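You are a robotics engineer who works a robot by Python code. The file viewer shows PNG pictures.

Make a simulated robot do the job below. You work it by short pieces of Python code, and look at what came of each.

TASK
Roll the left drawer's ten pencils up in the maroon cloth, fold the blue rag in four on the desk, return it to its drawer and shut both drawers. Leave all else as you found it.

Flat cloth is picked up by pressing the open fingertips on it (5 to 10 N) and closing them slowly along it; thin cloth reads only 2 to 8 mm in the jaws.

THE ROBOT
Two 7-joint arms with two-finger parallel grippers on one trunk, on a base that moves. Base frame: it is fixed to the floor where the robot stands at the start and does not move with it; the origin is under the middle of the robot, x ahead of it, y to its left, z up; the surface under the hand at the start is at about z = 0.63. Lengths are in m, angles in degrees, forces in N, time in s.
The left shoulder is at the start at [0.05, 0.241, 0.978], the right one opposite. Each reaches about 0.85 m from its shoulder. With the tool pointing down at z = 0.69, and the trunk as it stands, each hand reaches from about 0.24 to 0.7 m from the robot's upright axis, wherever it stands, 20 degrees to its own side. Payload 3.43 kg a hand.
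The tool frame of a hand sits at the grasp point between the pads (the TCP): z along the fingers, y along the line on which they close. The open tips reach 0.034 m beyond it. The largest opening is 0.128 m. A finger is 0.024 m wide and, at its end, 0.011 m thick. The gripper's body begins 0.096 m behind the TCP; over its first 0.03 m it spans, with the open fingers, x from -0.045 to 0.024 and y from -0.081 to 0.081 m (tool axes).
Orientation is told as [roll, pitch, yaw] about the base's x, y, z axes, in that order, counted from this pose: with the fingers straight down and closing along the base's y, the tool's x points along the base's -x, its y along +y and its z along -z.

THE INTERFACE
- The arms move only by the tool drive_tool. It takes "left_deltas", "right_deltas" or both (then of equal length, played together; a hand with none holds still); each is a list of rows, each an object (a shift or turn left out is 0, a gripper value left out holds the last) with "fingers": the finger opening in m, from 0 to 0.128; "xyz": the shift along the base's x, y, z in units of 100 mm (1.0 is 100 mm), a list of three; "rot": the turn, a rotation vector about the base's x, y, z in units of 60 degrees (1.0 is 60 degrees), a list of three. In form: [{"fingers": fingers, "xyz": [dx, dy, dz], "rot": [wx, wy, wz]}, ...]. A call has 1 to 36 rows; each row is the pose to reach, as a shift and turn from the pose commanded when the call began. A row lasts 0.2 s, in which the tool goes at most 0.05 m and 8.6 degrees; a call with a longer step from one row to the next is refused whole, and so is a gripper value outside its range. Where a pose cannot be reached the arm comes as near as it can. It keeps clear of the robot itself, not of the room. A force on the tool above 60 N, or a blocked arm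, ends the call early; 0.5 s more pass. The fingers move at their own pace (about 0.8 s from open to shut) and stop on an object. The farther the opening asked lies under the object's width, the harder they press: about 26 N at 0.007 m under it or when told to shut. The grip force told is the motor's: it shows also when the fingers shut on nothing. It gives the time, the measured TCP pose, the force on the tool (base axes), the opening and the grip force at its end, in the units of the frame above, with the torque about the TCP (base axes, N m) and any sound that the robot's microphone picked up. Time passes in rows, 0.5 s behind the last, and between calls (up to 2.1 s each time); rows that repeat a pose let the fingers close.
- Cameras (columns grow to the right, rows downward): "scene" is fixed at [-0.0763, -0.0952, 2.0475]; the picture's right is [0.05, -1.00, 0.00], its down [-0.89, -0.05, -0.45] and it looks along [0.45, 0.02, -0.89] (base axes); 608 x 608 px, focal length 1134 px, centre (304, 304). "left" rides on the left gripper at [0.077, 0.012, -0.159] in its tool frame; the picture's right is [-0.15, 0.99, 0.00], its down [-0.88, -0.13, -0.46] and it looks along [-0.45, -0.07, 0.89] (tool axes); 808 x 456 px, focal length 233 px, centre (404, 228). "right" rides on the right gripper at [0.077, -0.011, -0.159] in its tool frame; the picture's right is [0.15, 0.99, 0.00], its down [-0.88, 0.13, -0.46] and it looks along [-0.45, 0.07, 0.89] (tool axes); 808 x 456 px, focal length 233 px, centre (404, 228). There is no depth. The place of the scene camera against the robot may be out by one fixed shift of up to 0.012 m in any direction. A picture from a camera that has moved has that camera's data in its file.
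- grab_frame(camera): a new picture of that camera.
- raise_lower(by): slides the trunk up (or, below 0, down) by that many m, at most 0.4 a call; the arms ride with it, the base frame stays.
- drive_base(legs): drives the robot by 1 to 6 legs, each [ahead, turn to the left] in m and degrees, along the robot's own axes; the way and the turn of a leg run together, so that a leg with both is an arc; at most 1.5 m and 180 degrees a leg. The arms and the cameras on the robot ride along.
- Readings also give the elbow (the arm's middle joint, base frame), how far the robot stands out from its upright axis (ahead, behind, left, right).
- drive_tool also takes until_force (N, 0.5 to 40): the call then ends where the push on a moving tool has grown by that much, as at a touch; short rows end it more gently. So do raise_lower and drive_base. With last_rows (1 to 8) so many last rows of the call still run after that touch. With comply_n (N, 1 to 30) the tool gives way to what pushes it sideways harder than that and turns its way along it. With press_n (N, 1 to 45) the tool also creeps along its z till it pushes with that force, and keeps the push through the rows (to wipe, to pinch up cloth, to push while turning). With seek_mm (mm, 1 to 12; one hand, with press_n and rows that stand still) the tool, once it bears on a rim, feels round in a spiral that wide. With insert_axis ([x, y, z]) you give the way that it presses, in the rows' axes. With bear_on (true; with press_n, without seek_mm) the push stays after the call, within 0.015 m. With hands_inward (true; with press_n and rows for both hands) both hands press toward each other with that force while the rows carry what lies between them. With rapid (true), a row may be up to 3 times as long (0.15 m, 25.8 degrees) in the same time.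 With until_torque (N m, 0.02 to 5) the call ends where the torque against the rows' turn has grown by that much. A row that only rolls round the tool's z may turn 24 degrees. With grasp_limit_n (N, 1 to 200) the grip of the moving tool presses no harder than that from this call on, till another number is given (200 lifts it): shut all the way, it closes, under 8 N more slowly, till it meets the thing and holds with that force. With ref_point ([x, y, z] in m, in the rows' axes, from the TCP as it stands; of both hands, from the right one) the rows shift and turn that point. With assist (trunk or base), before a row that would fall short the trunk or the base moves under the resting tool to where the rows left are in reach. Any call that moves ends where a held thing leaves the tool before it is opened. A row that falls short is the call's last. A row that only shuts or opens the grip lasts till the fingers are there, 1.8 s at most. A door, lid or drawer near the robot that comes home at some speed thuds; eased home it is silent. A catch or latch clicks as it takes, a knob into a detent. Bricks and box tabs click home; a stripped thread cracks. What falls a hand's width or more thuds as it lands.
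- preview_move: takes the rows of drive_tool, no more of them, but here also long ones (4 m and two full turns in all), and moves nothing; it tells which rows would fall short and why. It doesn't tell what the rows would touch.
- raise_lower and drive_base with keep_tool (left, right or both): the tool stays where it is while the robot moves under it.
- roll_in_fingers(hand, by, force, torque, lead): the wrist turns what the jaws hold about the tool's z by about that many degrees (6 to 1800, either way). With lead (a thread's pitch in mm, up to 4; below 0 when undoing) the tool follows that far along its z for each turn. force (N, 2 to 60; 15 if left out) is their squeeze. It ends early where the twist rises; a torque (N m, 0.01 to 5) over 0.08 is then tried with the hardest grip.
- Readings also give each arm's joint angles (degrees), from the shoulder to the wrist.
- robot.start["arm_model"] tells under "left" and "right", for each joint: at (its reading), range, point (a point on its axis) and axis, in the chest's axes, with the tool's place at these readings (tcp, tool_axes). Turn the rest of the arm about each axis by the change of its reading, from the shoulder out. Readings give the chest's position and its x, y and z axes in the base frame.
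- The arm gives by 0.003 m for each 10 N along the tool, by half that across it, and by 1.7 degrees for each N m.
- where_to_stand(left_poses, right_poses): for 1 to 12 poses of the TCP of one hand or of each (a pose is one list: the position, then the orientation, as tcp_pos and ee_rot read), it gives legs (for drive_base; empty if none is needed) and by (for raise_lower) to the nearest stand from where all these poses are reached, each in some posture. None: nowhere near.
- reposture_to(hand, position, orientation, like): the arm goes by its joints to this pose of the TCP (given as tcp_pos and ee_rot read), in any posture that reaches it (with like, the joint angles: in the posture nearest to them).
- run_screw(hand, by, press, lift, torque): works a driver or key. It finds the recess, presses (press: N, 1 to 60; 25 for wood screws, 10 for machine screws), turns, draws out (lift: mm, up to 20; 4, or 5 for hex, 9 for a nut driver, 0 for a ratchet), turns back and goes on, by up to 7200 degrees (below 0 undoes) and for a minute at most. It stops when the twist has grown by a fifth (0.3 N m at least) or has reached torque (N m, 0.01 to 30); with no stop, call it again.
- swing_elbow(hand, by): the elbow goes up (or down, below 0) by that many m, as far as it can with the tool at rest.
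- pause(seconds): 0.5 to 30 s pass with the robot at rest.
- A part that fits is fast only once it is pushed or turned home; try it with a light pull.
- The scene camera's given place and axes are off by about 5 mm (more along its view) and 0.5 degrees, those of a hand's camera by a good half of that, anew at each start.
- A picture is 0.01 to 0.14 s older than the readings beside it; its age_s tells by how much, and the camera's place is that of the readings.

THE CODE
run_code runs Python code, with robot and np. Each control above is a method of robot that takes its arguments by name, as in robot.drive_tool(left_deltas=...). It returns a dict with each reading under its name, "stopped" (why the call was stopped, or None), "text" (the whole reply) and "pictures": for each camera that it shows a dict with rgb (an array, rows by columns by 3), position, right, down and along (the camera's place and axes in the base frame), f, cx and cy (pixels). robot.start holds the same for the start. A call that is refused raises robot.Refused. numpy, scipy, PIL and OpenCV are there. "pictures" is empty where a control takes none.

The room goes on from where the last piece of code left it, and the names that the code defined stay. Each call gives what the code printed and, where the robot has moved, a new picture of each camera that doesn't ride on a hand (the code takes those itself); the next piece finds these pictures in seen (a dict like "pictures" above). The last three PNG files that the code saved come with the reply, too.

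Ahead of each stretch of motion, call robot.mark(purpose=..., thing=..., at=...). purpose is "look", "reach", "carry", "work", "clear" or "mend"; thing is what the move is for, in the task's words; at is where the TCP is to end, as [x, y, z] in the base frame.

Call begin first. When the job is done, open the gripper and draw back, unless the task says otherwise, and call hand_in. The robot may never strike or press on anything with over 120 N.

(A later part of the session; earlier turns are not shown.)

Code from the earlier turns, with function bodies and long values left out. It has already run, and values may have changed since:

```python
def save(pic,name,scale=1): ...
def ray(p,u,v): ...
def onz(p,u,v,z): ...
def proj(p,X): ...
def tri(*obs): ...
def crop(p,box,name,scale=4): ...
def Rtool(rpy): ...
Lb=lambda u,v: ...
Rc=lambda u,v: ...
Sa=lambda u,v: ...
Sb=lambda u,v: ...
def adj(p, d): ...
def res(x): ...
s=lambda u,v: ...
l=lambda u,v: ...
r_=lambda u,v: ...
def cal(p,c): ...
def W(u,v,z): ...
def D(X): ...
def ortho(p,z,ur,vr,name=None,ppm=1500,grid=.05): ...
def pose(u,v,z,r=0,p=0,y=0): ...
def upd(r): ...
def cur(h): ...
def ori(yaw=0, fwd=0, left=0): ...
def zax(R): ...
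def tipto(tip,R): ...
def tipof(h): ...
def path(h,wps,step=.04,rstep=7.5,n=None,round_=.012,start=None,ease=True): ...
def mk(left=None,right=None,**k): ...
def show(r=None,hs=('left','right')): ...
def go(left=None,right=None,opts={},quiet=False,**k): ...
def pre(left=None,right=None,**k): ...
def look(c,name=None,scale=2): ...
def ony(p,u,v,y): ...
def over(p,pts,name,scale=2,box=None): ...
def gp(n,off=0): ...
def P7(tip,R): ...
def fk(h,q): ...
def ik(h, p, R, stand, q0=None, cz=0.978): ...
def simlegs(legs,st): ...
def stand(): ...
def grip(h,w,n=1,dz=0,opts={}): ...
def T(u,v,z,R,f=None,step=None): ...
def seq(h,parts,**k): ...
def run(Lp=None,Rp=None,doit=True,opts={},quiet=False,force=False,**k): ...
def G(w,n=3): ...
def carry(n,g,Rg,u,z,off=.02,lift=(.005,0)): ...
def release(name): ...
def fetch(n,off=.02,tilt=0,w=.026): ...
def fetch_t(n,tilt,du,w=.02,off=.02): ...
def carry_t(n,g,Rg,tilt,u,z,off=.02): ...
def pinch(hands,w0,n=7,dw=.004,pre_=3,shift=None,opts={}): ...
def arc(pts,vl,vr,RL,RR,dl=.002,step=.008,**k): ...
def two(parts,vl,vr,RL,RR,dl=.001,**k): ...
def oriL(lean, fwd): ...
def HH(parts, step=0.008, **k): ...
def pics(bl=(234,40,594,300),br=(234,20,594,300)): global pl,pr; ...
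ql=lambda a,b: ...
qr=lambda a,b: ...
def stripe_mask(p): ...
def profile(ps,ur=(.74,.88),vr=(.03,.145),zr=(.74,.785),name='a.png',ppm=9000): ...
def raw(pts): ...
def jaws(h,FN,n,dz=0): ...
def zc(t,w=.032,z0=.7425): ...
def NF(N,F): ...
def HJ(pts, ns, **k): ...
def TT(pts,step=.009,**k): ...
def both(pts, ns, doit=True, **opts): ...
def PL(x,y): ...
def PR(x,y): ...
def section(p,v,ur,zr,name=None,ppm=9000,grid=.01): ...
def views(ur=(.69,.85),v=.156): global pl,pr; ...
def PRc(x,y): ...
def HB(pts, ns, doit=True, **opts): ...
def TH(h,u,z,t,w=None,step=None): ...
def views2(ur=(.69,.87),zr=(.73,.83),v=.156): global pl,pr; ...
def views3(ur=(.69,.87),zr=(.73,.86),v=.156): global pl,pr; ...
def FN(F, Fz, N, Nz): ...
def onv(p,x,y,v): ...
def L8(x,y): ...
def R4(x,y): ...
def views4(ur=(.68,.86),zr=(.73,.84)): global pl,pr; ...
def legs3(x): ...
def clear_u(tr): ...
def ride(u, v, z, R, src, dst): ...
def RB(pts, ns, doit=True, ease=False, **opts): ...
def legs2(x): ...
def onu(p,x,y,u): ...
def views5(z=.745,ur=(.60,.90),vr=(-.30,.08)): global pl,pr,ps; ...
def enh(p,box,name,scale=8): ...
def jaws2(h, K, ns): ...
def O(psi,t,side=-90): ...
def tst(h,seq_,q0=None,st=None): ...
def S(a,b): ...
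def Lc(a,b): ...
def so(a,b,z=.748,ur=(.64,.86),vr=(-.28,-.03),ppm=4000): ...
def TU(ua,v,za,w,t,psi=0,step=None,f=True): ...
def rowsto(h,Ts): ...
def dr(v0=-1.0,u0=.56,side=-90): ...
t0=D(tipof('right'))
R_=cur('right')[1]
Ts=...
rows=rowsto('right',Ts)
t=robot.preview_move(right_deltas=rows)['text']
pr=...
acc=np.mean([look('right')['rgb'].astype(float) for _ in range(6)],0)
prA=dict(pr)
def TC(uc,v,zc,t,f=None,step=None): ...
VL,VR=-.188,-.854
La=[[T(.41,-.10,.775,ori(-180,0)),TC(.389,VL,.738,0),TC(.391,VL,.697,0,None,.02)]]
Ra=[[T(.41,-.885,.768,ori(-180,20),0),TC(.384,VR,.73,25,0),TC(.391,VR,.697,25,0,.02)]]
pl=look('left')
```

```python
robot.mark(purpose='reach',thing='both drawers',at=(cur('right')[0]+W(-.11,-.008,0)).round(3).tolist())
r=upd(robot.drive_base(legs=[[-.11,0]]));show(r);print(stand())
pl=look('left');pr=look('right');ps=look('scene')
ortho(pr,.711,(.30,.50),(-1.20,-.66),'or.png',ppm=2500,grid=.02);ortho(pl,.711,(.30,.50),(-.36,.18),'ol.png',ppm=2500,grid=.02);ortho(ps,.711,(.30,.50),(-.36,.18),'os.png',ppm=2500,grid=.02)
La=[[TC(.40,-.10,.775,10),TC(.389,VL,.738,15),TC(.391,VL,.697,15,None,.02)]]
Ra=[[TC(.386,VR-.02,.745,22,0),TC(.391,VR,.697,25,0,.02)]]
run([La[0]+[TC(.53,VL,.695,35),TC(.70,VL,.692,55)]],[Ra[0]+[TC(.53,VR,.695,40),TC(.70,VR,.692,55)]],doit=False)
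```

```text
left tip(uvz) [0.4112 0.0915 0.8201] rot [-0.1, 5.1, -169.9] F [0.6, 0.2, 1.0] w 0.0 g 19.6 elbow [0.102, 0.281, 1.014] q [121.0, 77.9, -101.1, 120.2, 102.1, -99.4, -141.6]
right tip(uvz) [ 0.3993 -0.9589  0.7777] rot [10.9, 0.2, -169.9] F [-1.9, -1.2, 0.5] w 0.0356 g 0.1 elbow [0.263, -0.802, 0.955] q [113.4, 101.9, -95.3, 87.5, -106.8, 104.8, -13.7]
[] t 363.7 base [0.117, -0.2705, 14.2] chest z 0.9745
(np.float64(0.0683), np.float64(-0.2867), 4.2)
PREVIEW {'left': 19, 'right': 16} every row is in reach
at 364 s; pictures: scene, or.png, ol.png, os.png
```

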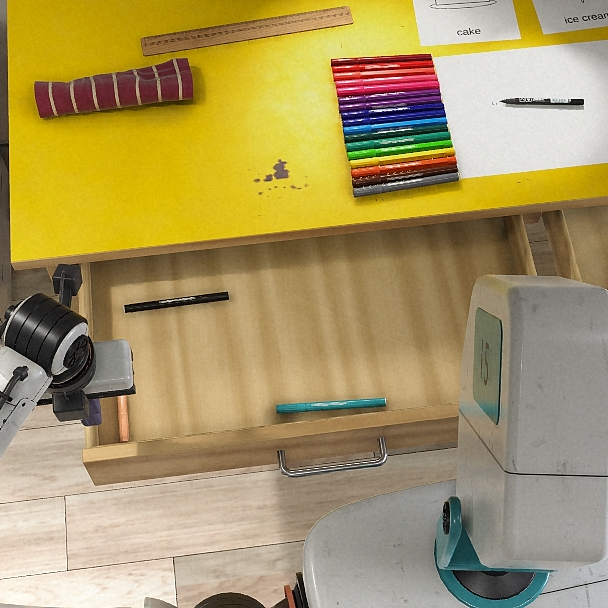

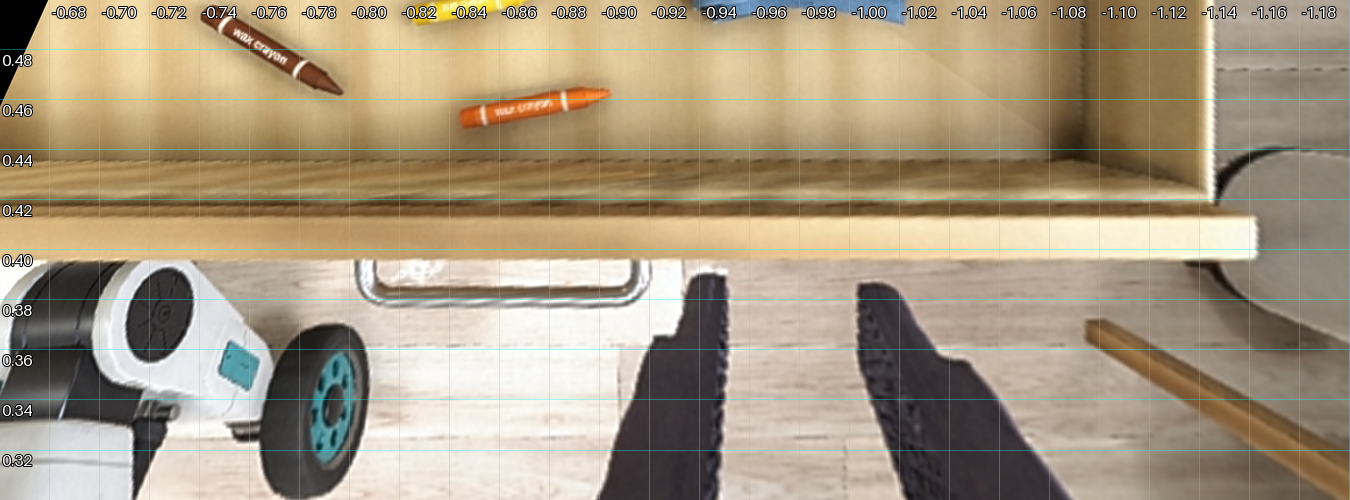

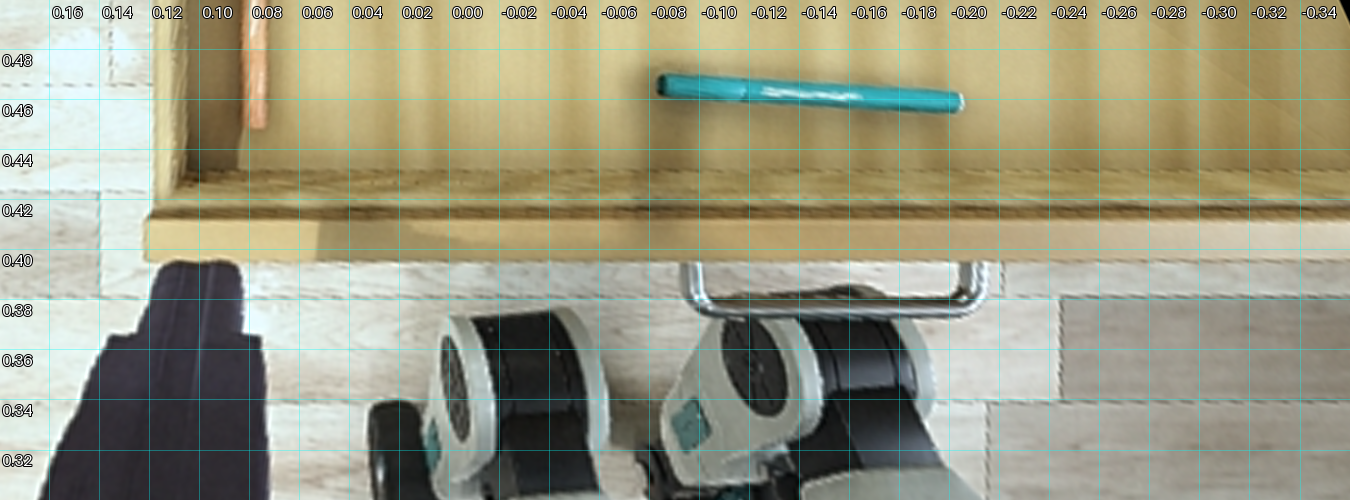

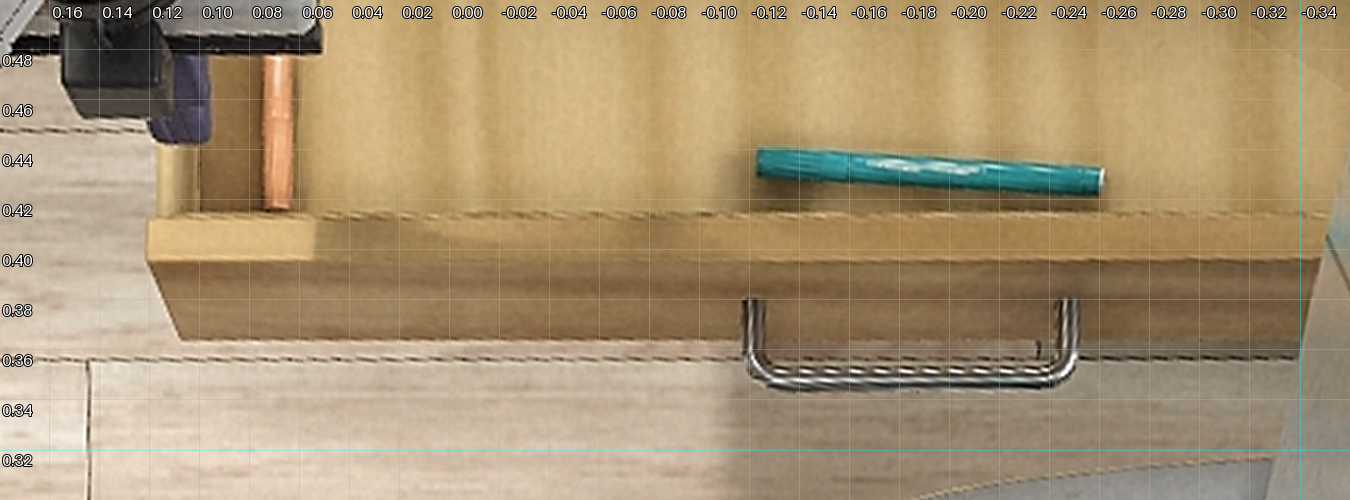

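```python
La=[[TC(.395,-.12,.775,10),TC(.388,VL,.738,15),TC(.3925,VL,.697,15,None,.02)]]
Ra=[[TC(.386,VR-.02,.748,22,0),TC(.3925,VR,.697,25,0,.02)]]
robot.mark(purpose='reach',thing='both drawers',at=Ra[0][-1][0].round(3).tolist())
r=run(La,Ra,round_=.008)
pl=look('left');pr=look('right');ps=look('scene');prB,plB,psB=pr,pl,ps
save(pl,'a.png',1.5);save(pr,'b.png',1.5)
```

```text
left tip(uvz) [ 0.3806 -0.1883  0.6934] rot [0.0, 15.1, -169.9] F [0.8, 1.4, 2.6] w 0.0 g 19.0 elbow [0.346, 0.153, 1.05] q [106.4, 25.1, -108.8, 137.9, 76.6, -76.0, -70.1]
right tip(uvz) [ 0.3809 -0.8543  0.6917] rot [-0.1, 24.9, -170.1] F [-0.7, -0.6, 0.9] w 0.0 g 20.1 elbow [0.121, -0.766, 0.866] q [121.2, 133.7, -107.0, 116.3, -101.3, 80.4, -11.6]
["left joints allow a turn about the tool's z of: [100.0, -250.0]", "right joints allow a turn about the tool's z of: [190.0, -160.0]"] t 366.5 base [0.1166, -0.2706, 14.2] chest z 0.9744
at 367 s; pictures: scene, a.png, b.png
```

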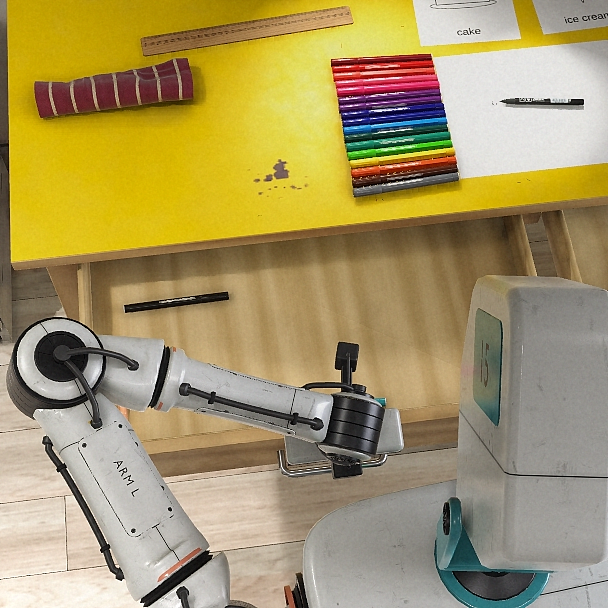

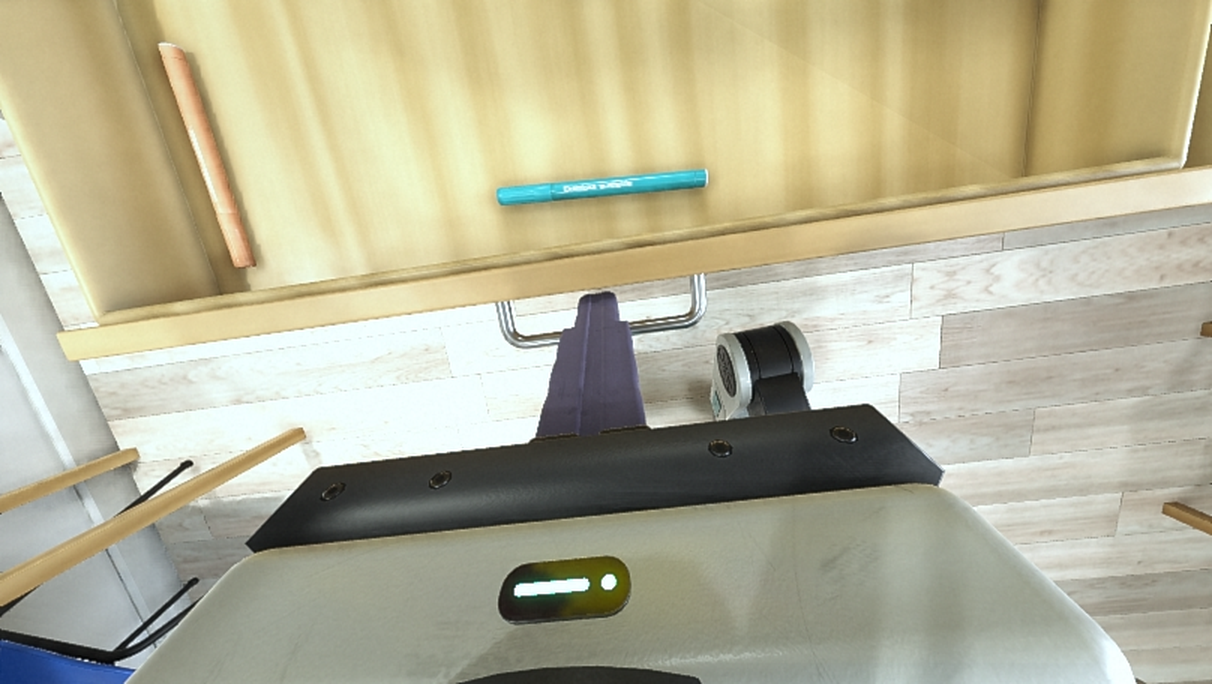

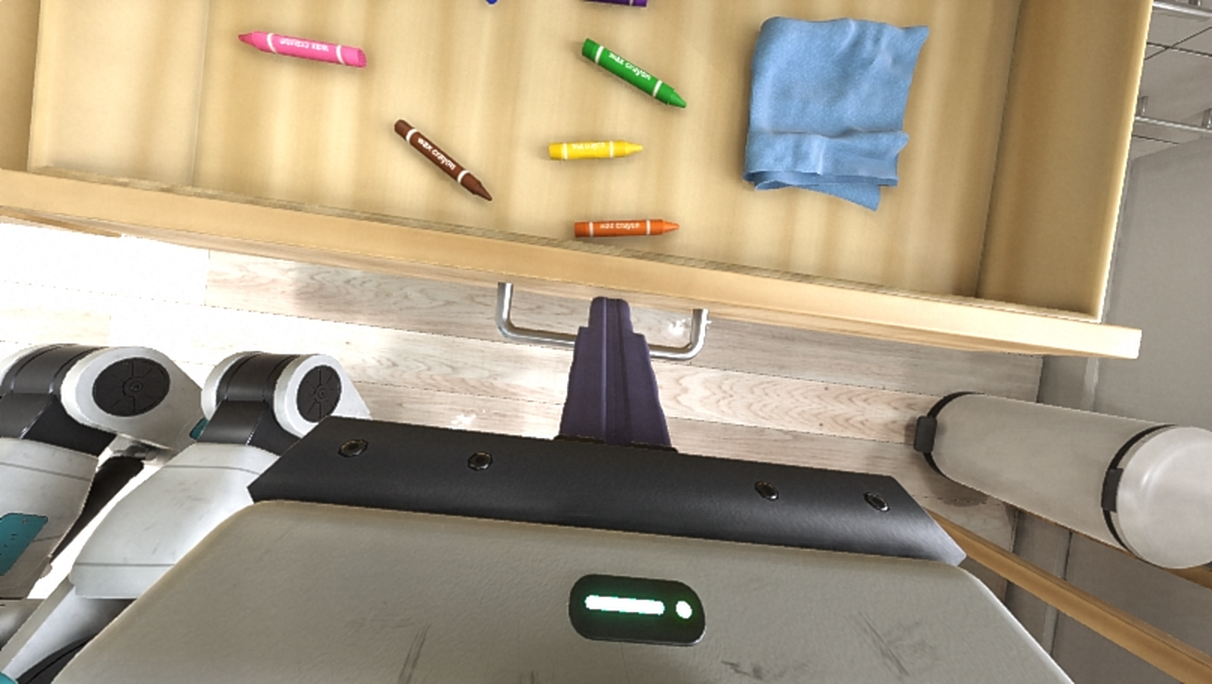

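```python
acc=np.mean([look('right')['rgb'].astype(float) for _ in range(6)],0);prB=dict(pr);prB['rgb']=acc.round().astype('u1')
crop(prB,(485,0,635,150),'a.png',7);enh(prB,(485,0,635,150),'b.png',7)
for a,b in [((483,93),(619,19)),((452,187),(585,140)),((462.5,174),(598,123)),((463,162),(605,89)),((382,177),(496,120)),((390,84),(512,13)),((441,86),(567,12))]:
    X,e=tri((prA,*a),(prB,*b));print(D(X).round(3),e)
```

```text
[ 0.622 -1.06   0.649] [0.0015, 0.0015]
[ 0.495 -1.055  0.634] [0.0005, 0.0005]
[ 0.516 -1.067  0.635] [0.0008, 0.0008]
[ 0.538 -1.049  0.66 ] [0.0005, 0.0005]
[ 0.501 -0.945  0.636] [0.0009, 0.0009]
[ 0.614 -0.943  0.643] [0.0017, 0.0017]
[ 0.622 -1.003  0.647] [0.0004, 0.0004]
at 367 s; pictures: a.png, b.png
```

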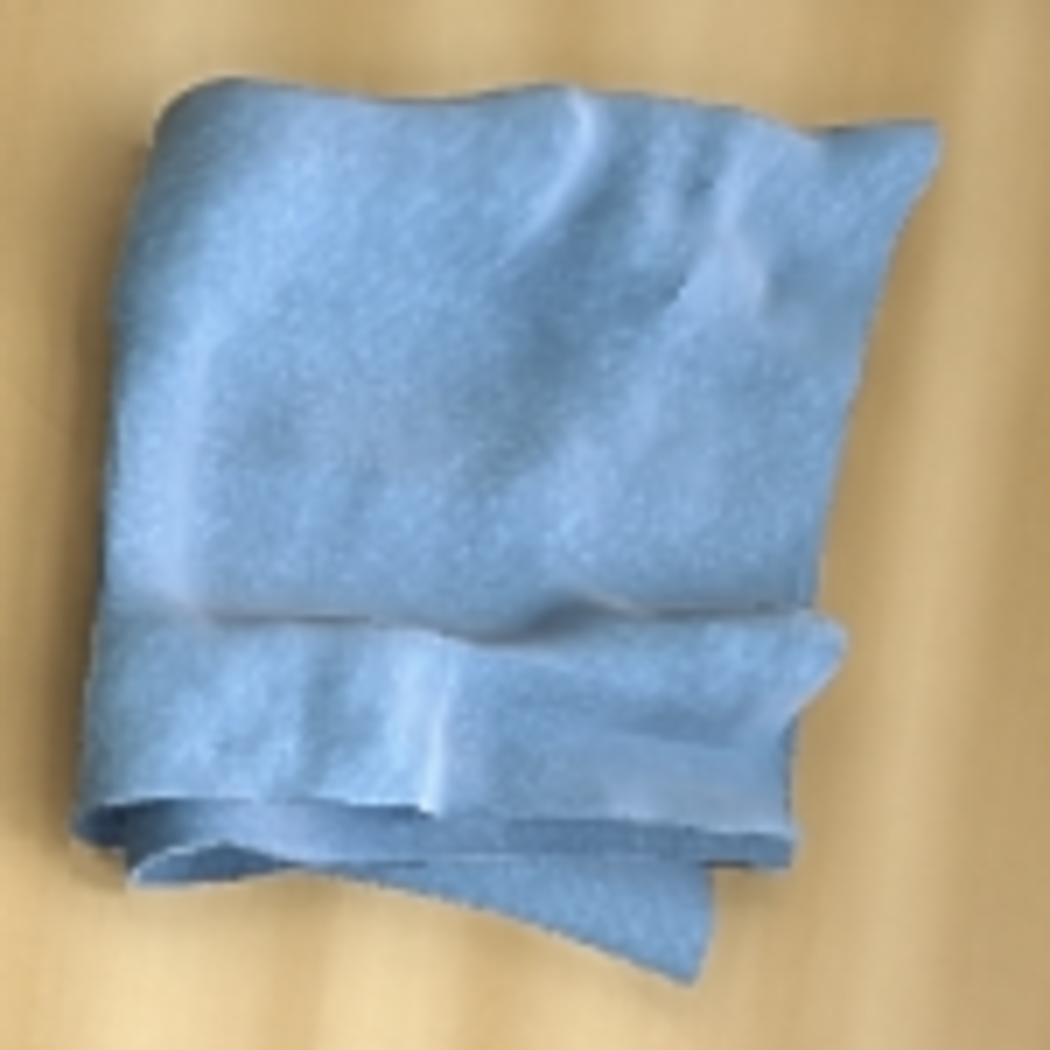

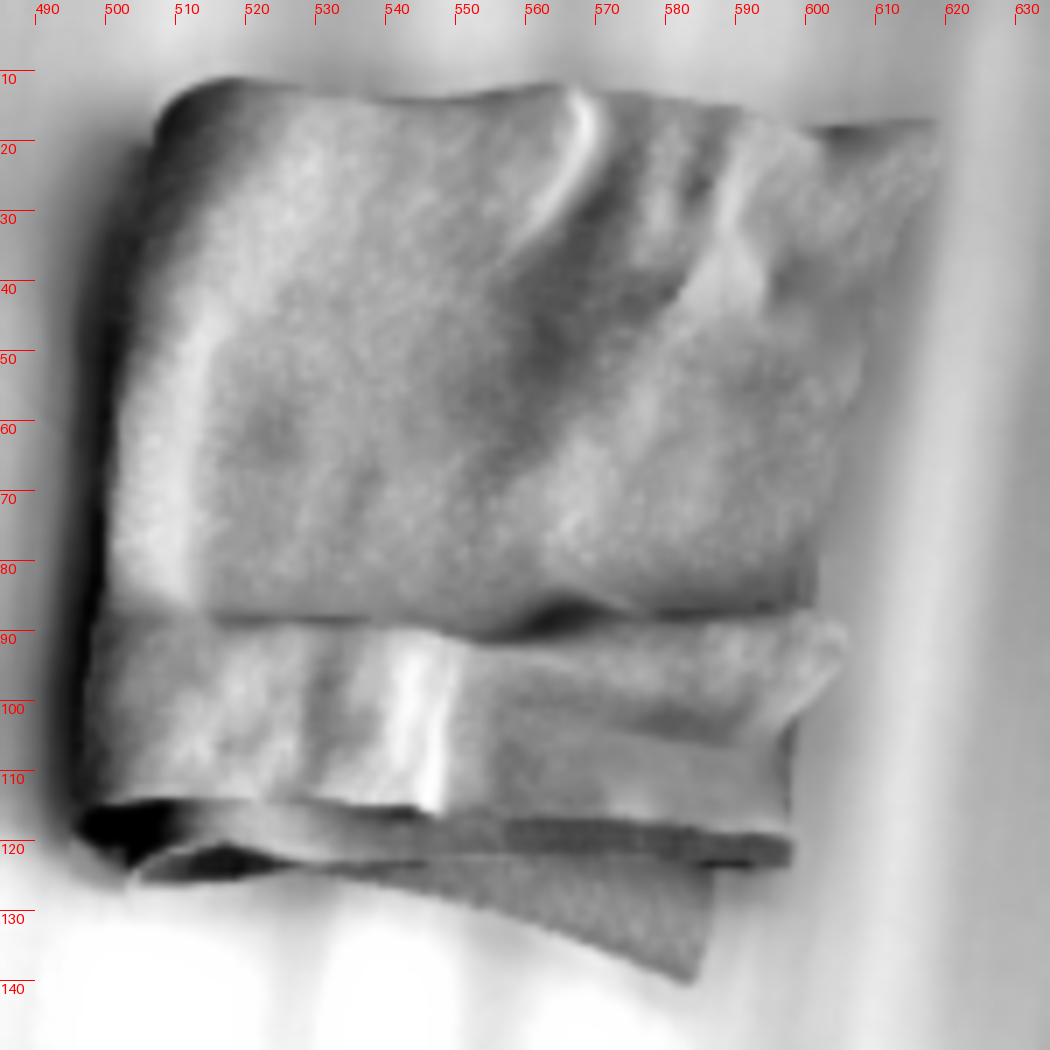

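```python
N=26;ss=(1-np.cos(np.pi*np.arange(1,N+1)/N))/2
TL=[TC(.3925+s_*(.654-.3925),VL,.697-.004*s_,15+37*s_) for s_ in ss];TR=[TC(.3925+s_*(.654-.3925),VR,.697-.004*s_,25+27*s_) for s_ in ss]
d=dict(left_deltas=rowsto('left',TL),right_deltas=rowsto('right',TR));t=robot.preview_move(**d)['text'];print(t)
if 'every row' in t:
    robot.mark(purpose='work',thing='both drawers',at=TR[-1][0].round(3).tolist())
    r=upd(robot.drive_tool(**d));show(r)
    pl=look('left');pr=look('right');save(pl,'a.png',1.5);save(pr,'b.png',1.5)
```

```text
every row is in reach
left tip(uvz) [ 0.6416 -0.1888  0.6847] rot [-0.2, 51.5, -170.5] F [-12.8, 0.6, 3.8] w 0.0 g 19.7 elbow [0.368, 0.135, 1.002] q [97.4, 20.2, -121.7, 110.1, 29.4, -67.8, -69.1]
right tip(uvz) [ 0.6454 -0.854   0.6845] rot [0.3, 52.0, -169.8] F [-4.7, -1.1, 2.0] w 0.0 g 20.5 elbow [0.292, -0.797, 0.948] q [124.9, 96.6, -143.4, 90.1, -95.4, 19.4, 1.4]
["left joints allow a turn about the tool's z of: [130.0, -320.0]", "right joints allow a turn about the tool's z of: [170.0, -170.0]"] t 372.0 base [0.1166, -0.2706, 14.2] chest z 0.9742
at 372 s; pictures: scene, a.png, b.png
```

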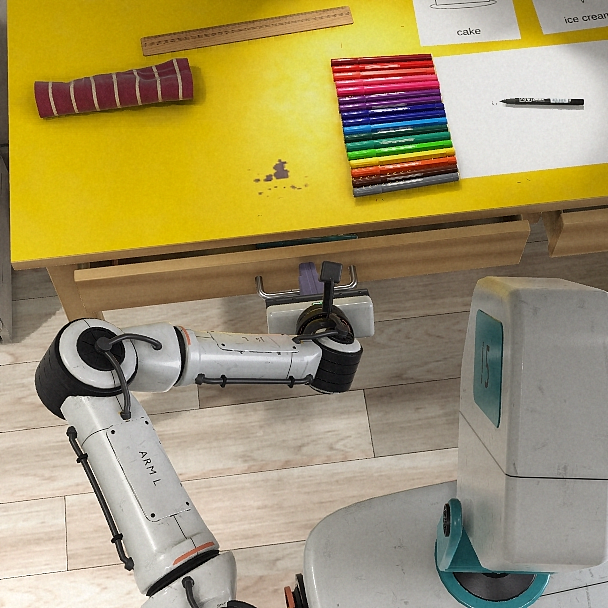

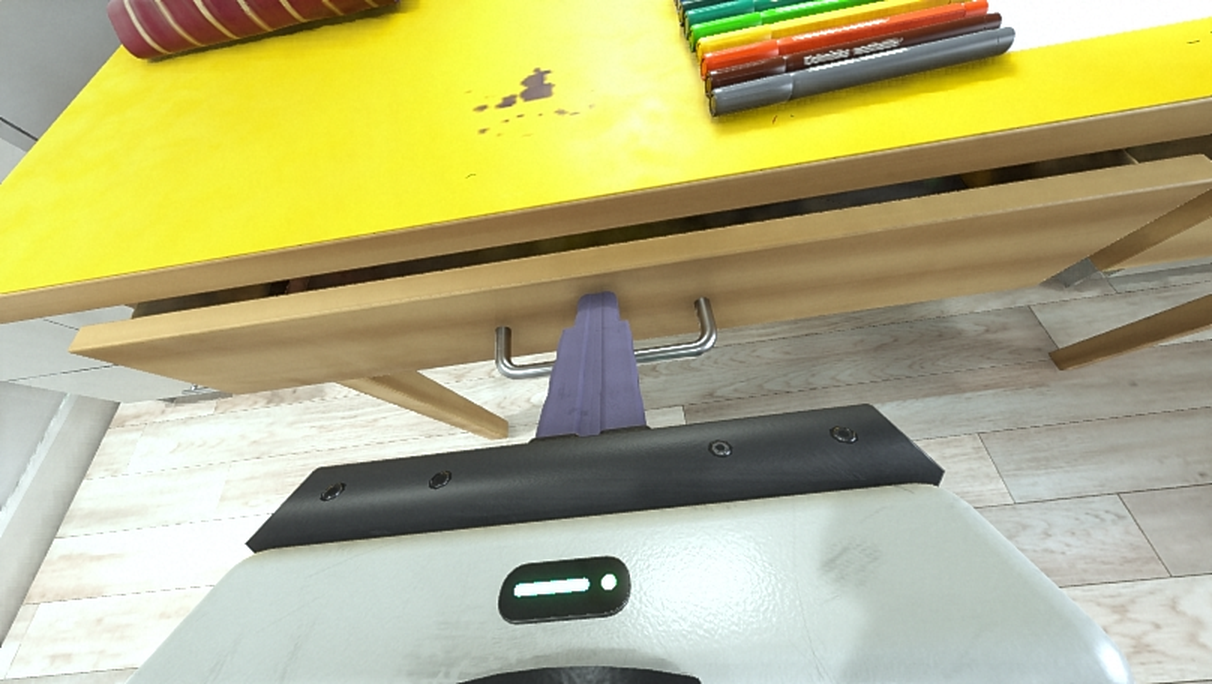

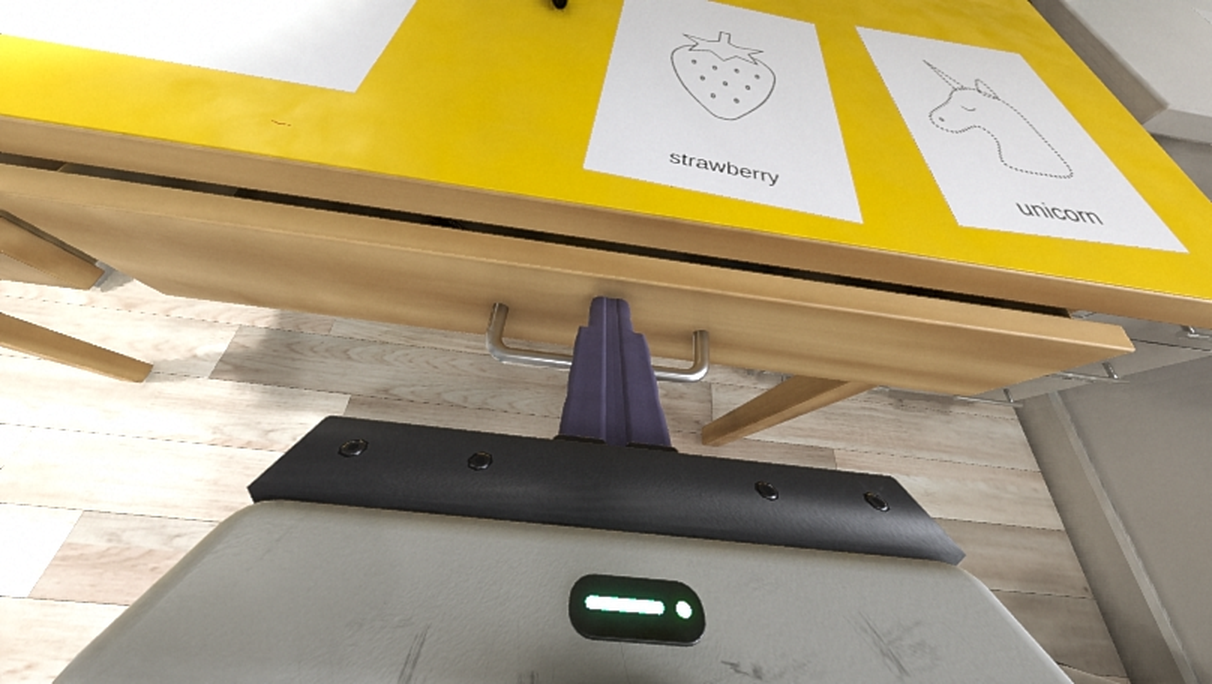

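```python
n=14
TL=[TC(.650+.004*(i+1),VL,.692,52+6*(i+1)/n) for i in range(n)];TR=[TC(.653+.004*(i+1)-.002*(i+1)/n,VR,.692,52+6*(i+1)/n) for i in range(n)]
d=dict(left_deltas=rowsto('left',TL),right_deltas=rowsto('right',TR));t=robot.preview_move(**d)['text'];print(t)
if 'every row' in t:
    robot.mark(purpose='work',thing='both drawers',at=TC(.68,VR,.692,55)[0].round(3).tolist())
    r=upd(robot.drive_tool(**d,until_force=12));show(r)
    pl=look('left');pr=look('right');save(pl,'a.png',1.5);save(pr,'b.png',1.5)
```

```text
every row is in reach
left tip(uvz) [ 0.6995 -0.1886  0.6817] rot [0.1, 58.1, -169.7] F [-13.1, -0.4, 2.8] w 0.0 g 19.5 elbow [0.377, 0.121, 0.983] q [94.3, 17.2, -123.1, 99.2, 21.7, -63.6, -67.1]
right tip(uvz) [ 0.7014 -0.8534  0.6815] rot [-0.1, 58.0, -170.1] F [-4.7, -1.9, 1.3] w 0.0 g 20.0 elbow [0.35, -0.779, 0.966] q [97.8, 83.9, -127.2, 80.1, -65.1, 3.5, -19.0]
["left joints allow a turn about the tool's z of: [130.0, -310.0]", "right joints allow a turn about the tool's z of: [310.0, -160.0]"] t 375.3 base [0.1166, -0.2706, 14.2] chest z 0.9717
at 375 s; pictures: scene, a.png, b.png
```

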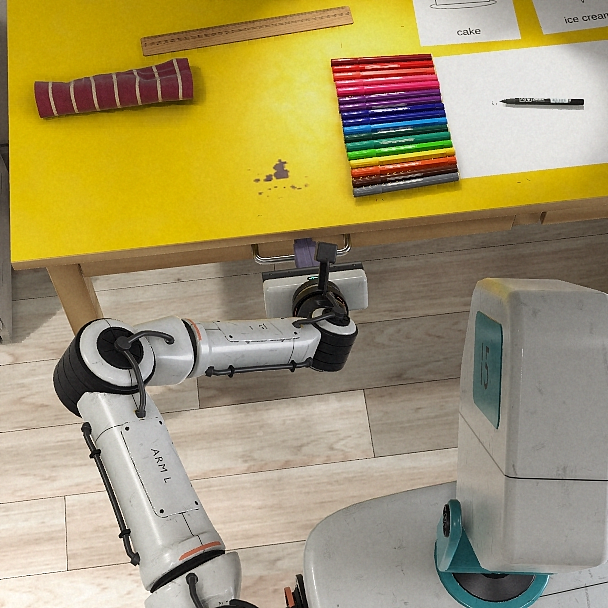

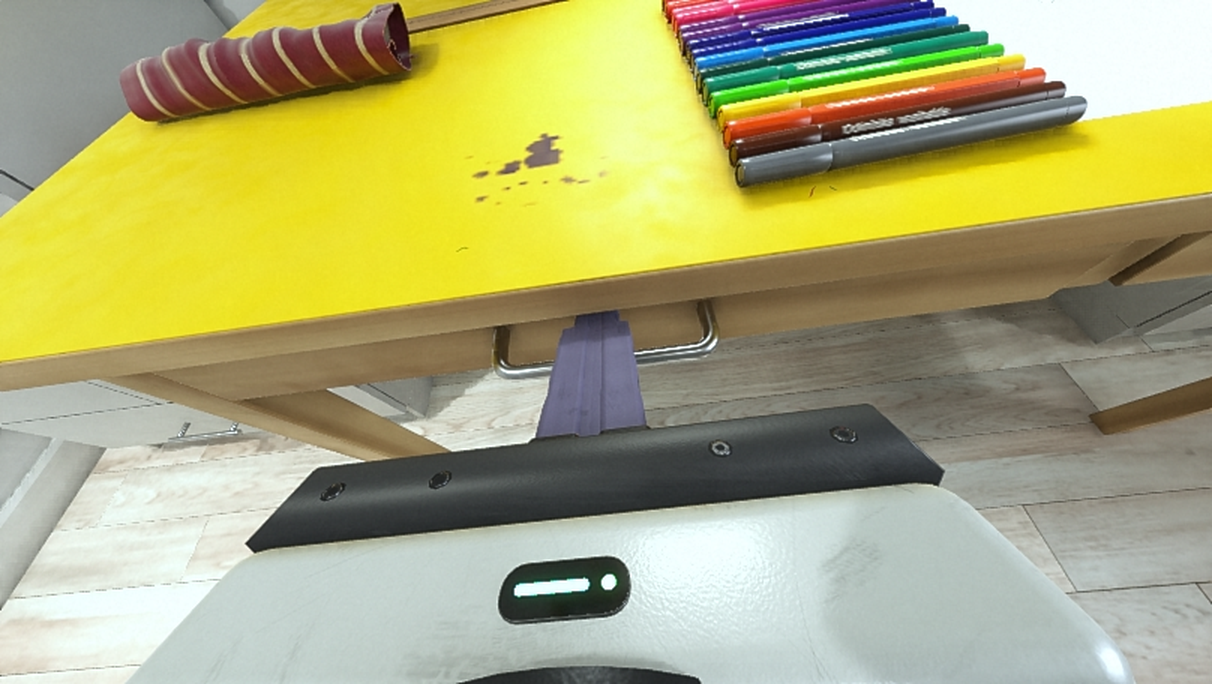

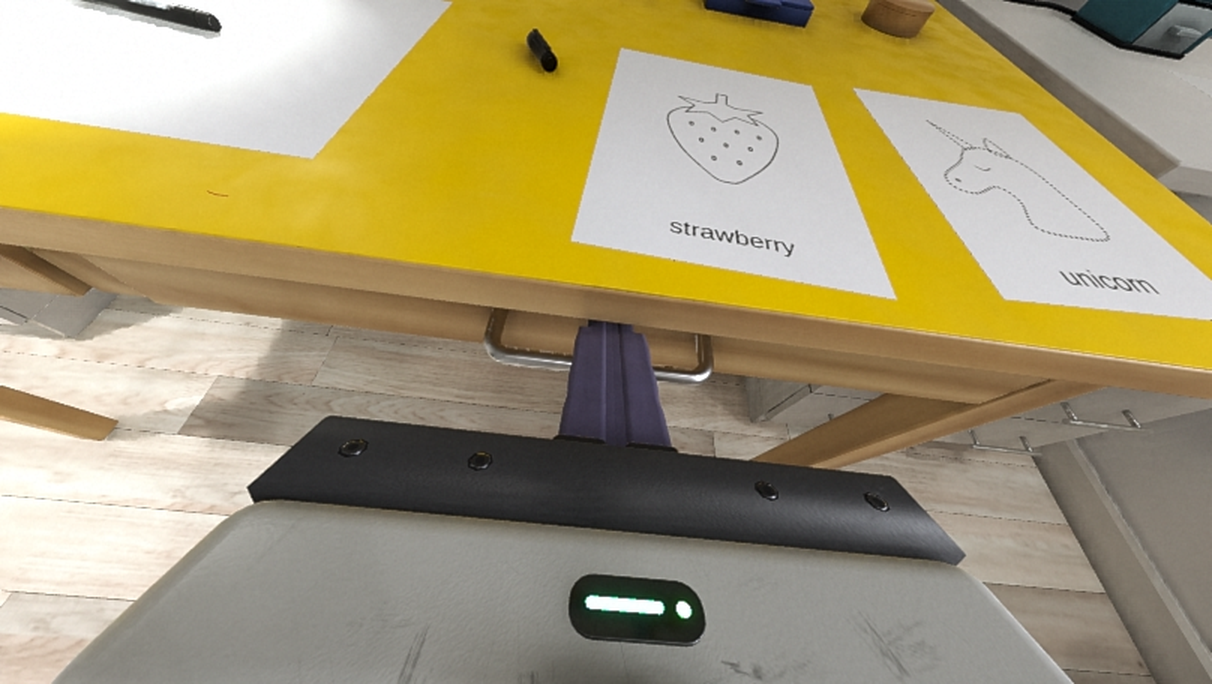

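```python
ps=look('scene');crop(ps,(480,190,600,250),'c.png',9);crop(pl,(660,130,808,220),'a.png',8);crop(pr,(0,140,148,230),'b.png',8)
```

```text
at 375 s; pictures: c.png, a.png, b.png
```

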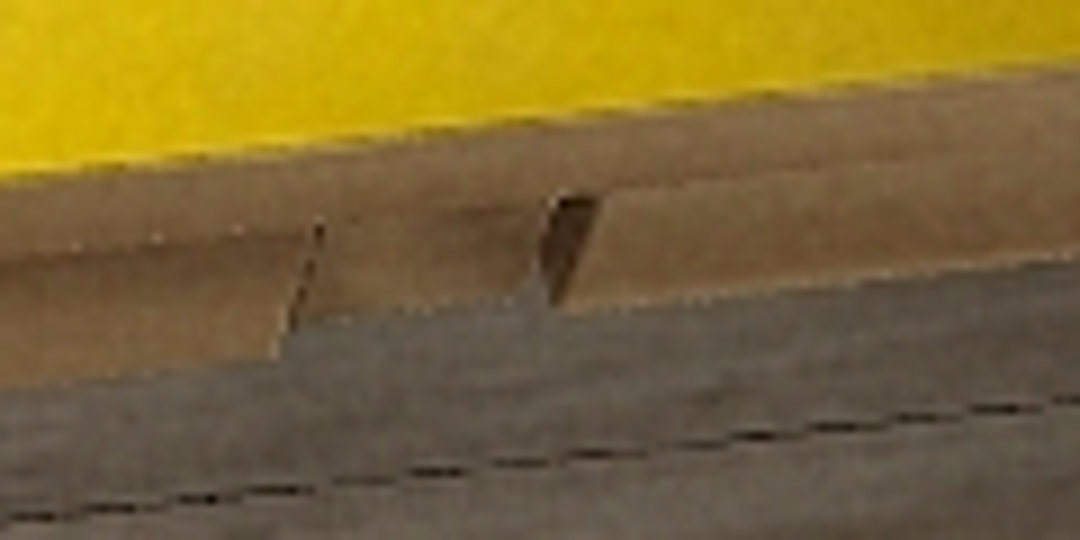

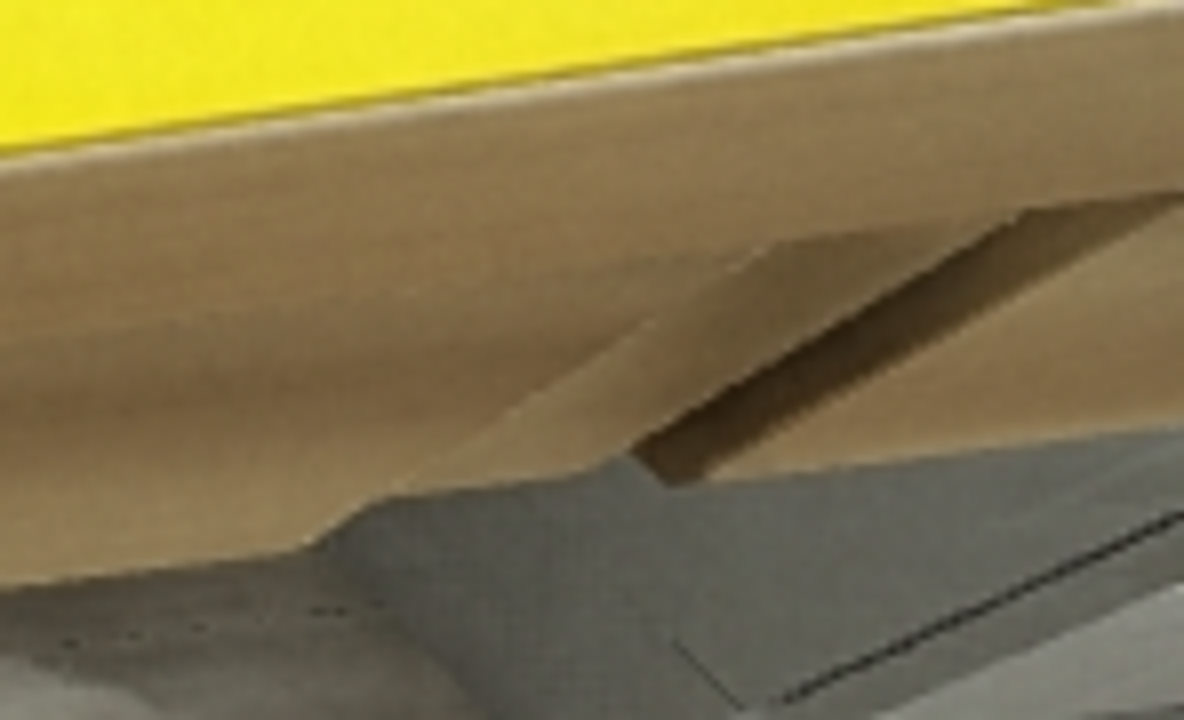

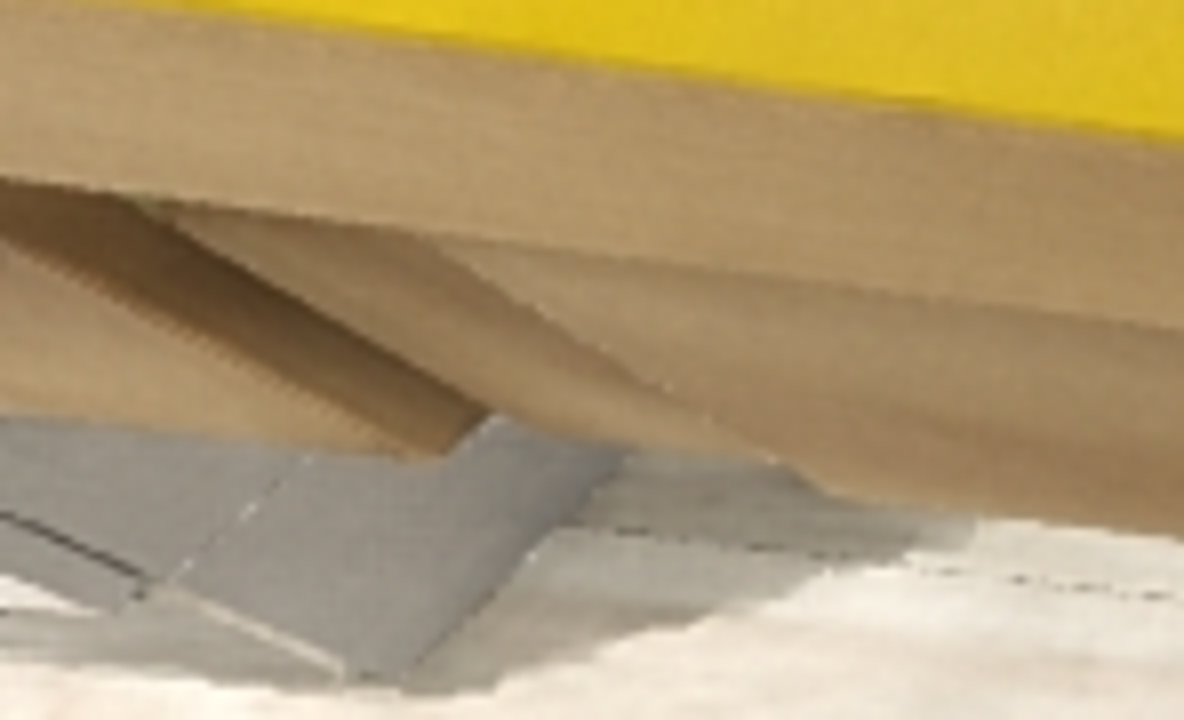

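```python
Lq=lambda a,b:(660+a/8,130+b/8);Rq=lambda a,b:(a/8,140+b/8);Sq=lambda a,b:(480+a/9,190+b/9)
for nm,obs in [('left panel corner',[(pl,*Lq(305,548)),(pr,*Rq(440,460)),(ps,*Sq(278,355))]),('right panel corner',[(pl,*Lq(675,488)),(pr,*Rq(825,493)),(ps,*Sq(558,313))]),('stile right',[(pl,*Lq(580,472)),(ps,*Sq(520,300))]),('stile left',[(pr,*Rq(530,433)),(ps,*Sq(295,328))])]:
    X,e=tri(*obs);print(nm,D(X).round(4),e)
print(onv(pl,*Lq(625,452),-.545),onv(pr,*Rq(495,412),-.496))
```

```text
left panel corner [ 0.7063 -0.4966  0.6193] [0.0006, 0.0004, 0.0002]
right panel corner [ 0.708  -0.5427  0.6199] [0.0007, 0.0006, 0.0004]
stile right [ 0.7137 -0.5388  0.6161] [0.0001, 0.0001]
stile left [ 0.7126 -0.501   0.6179] [0.0005, 0.0005]
[ 0.7155 -0.545   0.6169] [ 0.7151 -0.496   0.619 ]
at 375 s; pictures: none, as the robot has not moved
```

```python
n=9;tt=[62,65,66,67,68,68,68,68,68]
TL=[TC(.7065+.0025*i,VL,.692,tt[i]) for i in range(n)];TR=[TC(.7078+.0023*i,VR,.692,tt[i]) for i in range(n)]
d=dict(left_deltas=rowsto('left',TL),right_deltas=rowsto('right',TR));t=robot.preview_move(**d)['text'];print(t)
if 'every row' in t:
    robot.mark(purpose='work',thing='both drawers',at=TC(.715,VR,.692,67)[0].round(3).tolist())
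    r=upd(robot.drive_tool(**d,until_force=12));show(r)
    pl=look('left');pr=look('right');ps=look('scene');crop(ps,(480,190,600,250),'c.png',9);crop(pl,(640,150,808,260),'a.png',7);crop(pr,(0,160,168,270),'b.png',7)
    for h in ('left','right'):
        p,R=cur(h);z=D(zax(R));t_=np.arctan2(z[0],-z[2]);print(h,'corner u',round(D(tipof(h))[0]+.012*np.cos(t_),4),np.degrees(t_).round(1))
```

```text
every row is in reach
STOPPED: stopped in row 8 (left hand): the force on the tool changed by as much as was asked; the commanded pose now lies on the row's line, as far along as the tool got
left tip(uvz) [ 0.7107 -0.1886  0.6796] rot [-0.2, 67.8, -170.4] F [-3.8, 0.1, -0.2] w 0.0 g 19.5 elbow [0.38, 0.116, 0.957] q [90.3, 16.0, -125.8, 97.8, 7.4, -68.5, -59.3]
right tip(uvz) [ 0.7105 -0.8533  0.681 ] rot [0.0, 68.1, -169.8] F [-5.4, 0.2, 1.8] w 0.0 g 20.3 elbow [0.352, -0.777, 0.949] q [80.3, 83.2, -115.2, 78.7, -92.0, -12.5, 7.5]
["left joints allow a turn about the tool's z of: [130.0, -300.0]", "right joints allow a turn about the tool's z of: [160.0, -180.0]", 'heard: thud, thud', "stopped in row 8 (left hand): the force on the tool changed by as much as was asked; the commanded pose now lies on the row's line, as far along as the tool got"] t 378.8 base [0.1168, -0.2706, 14.2] chest z 0.9667
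left corner u 0.7152 67.8
right corner u 0.7149 68.1
at 379 s; pictures: scene, c.png, a.png, b.png
```

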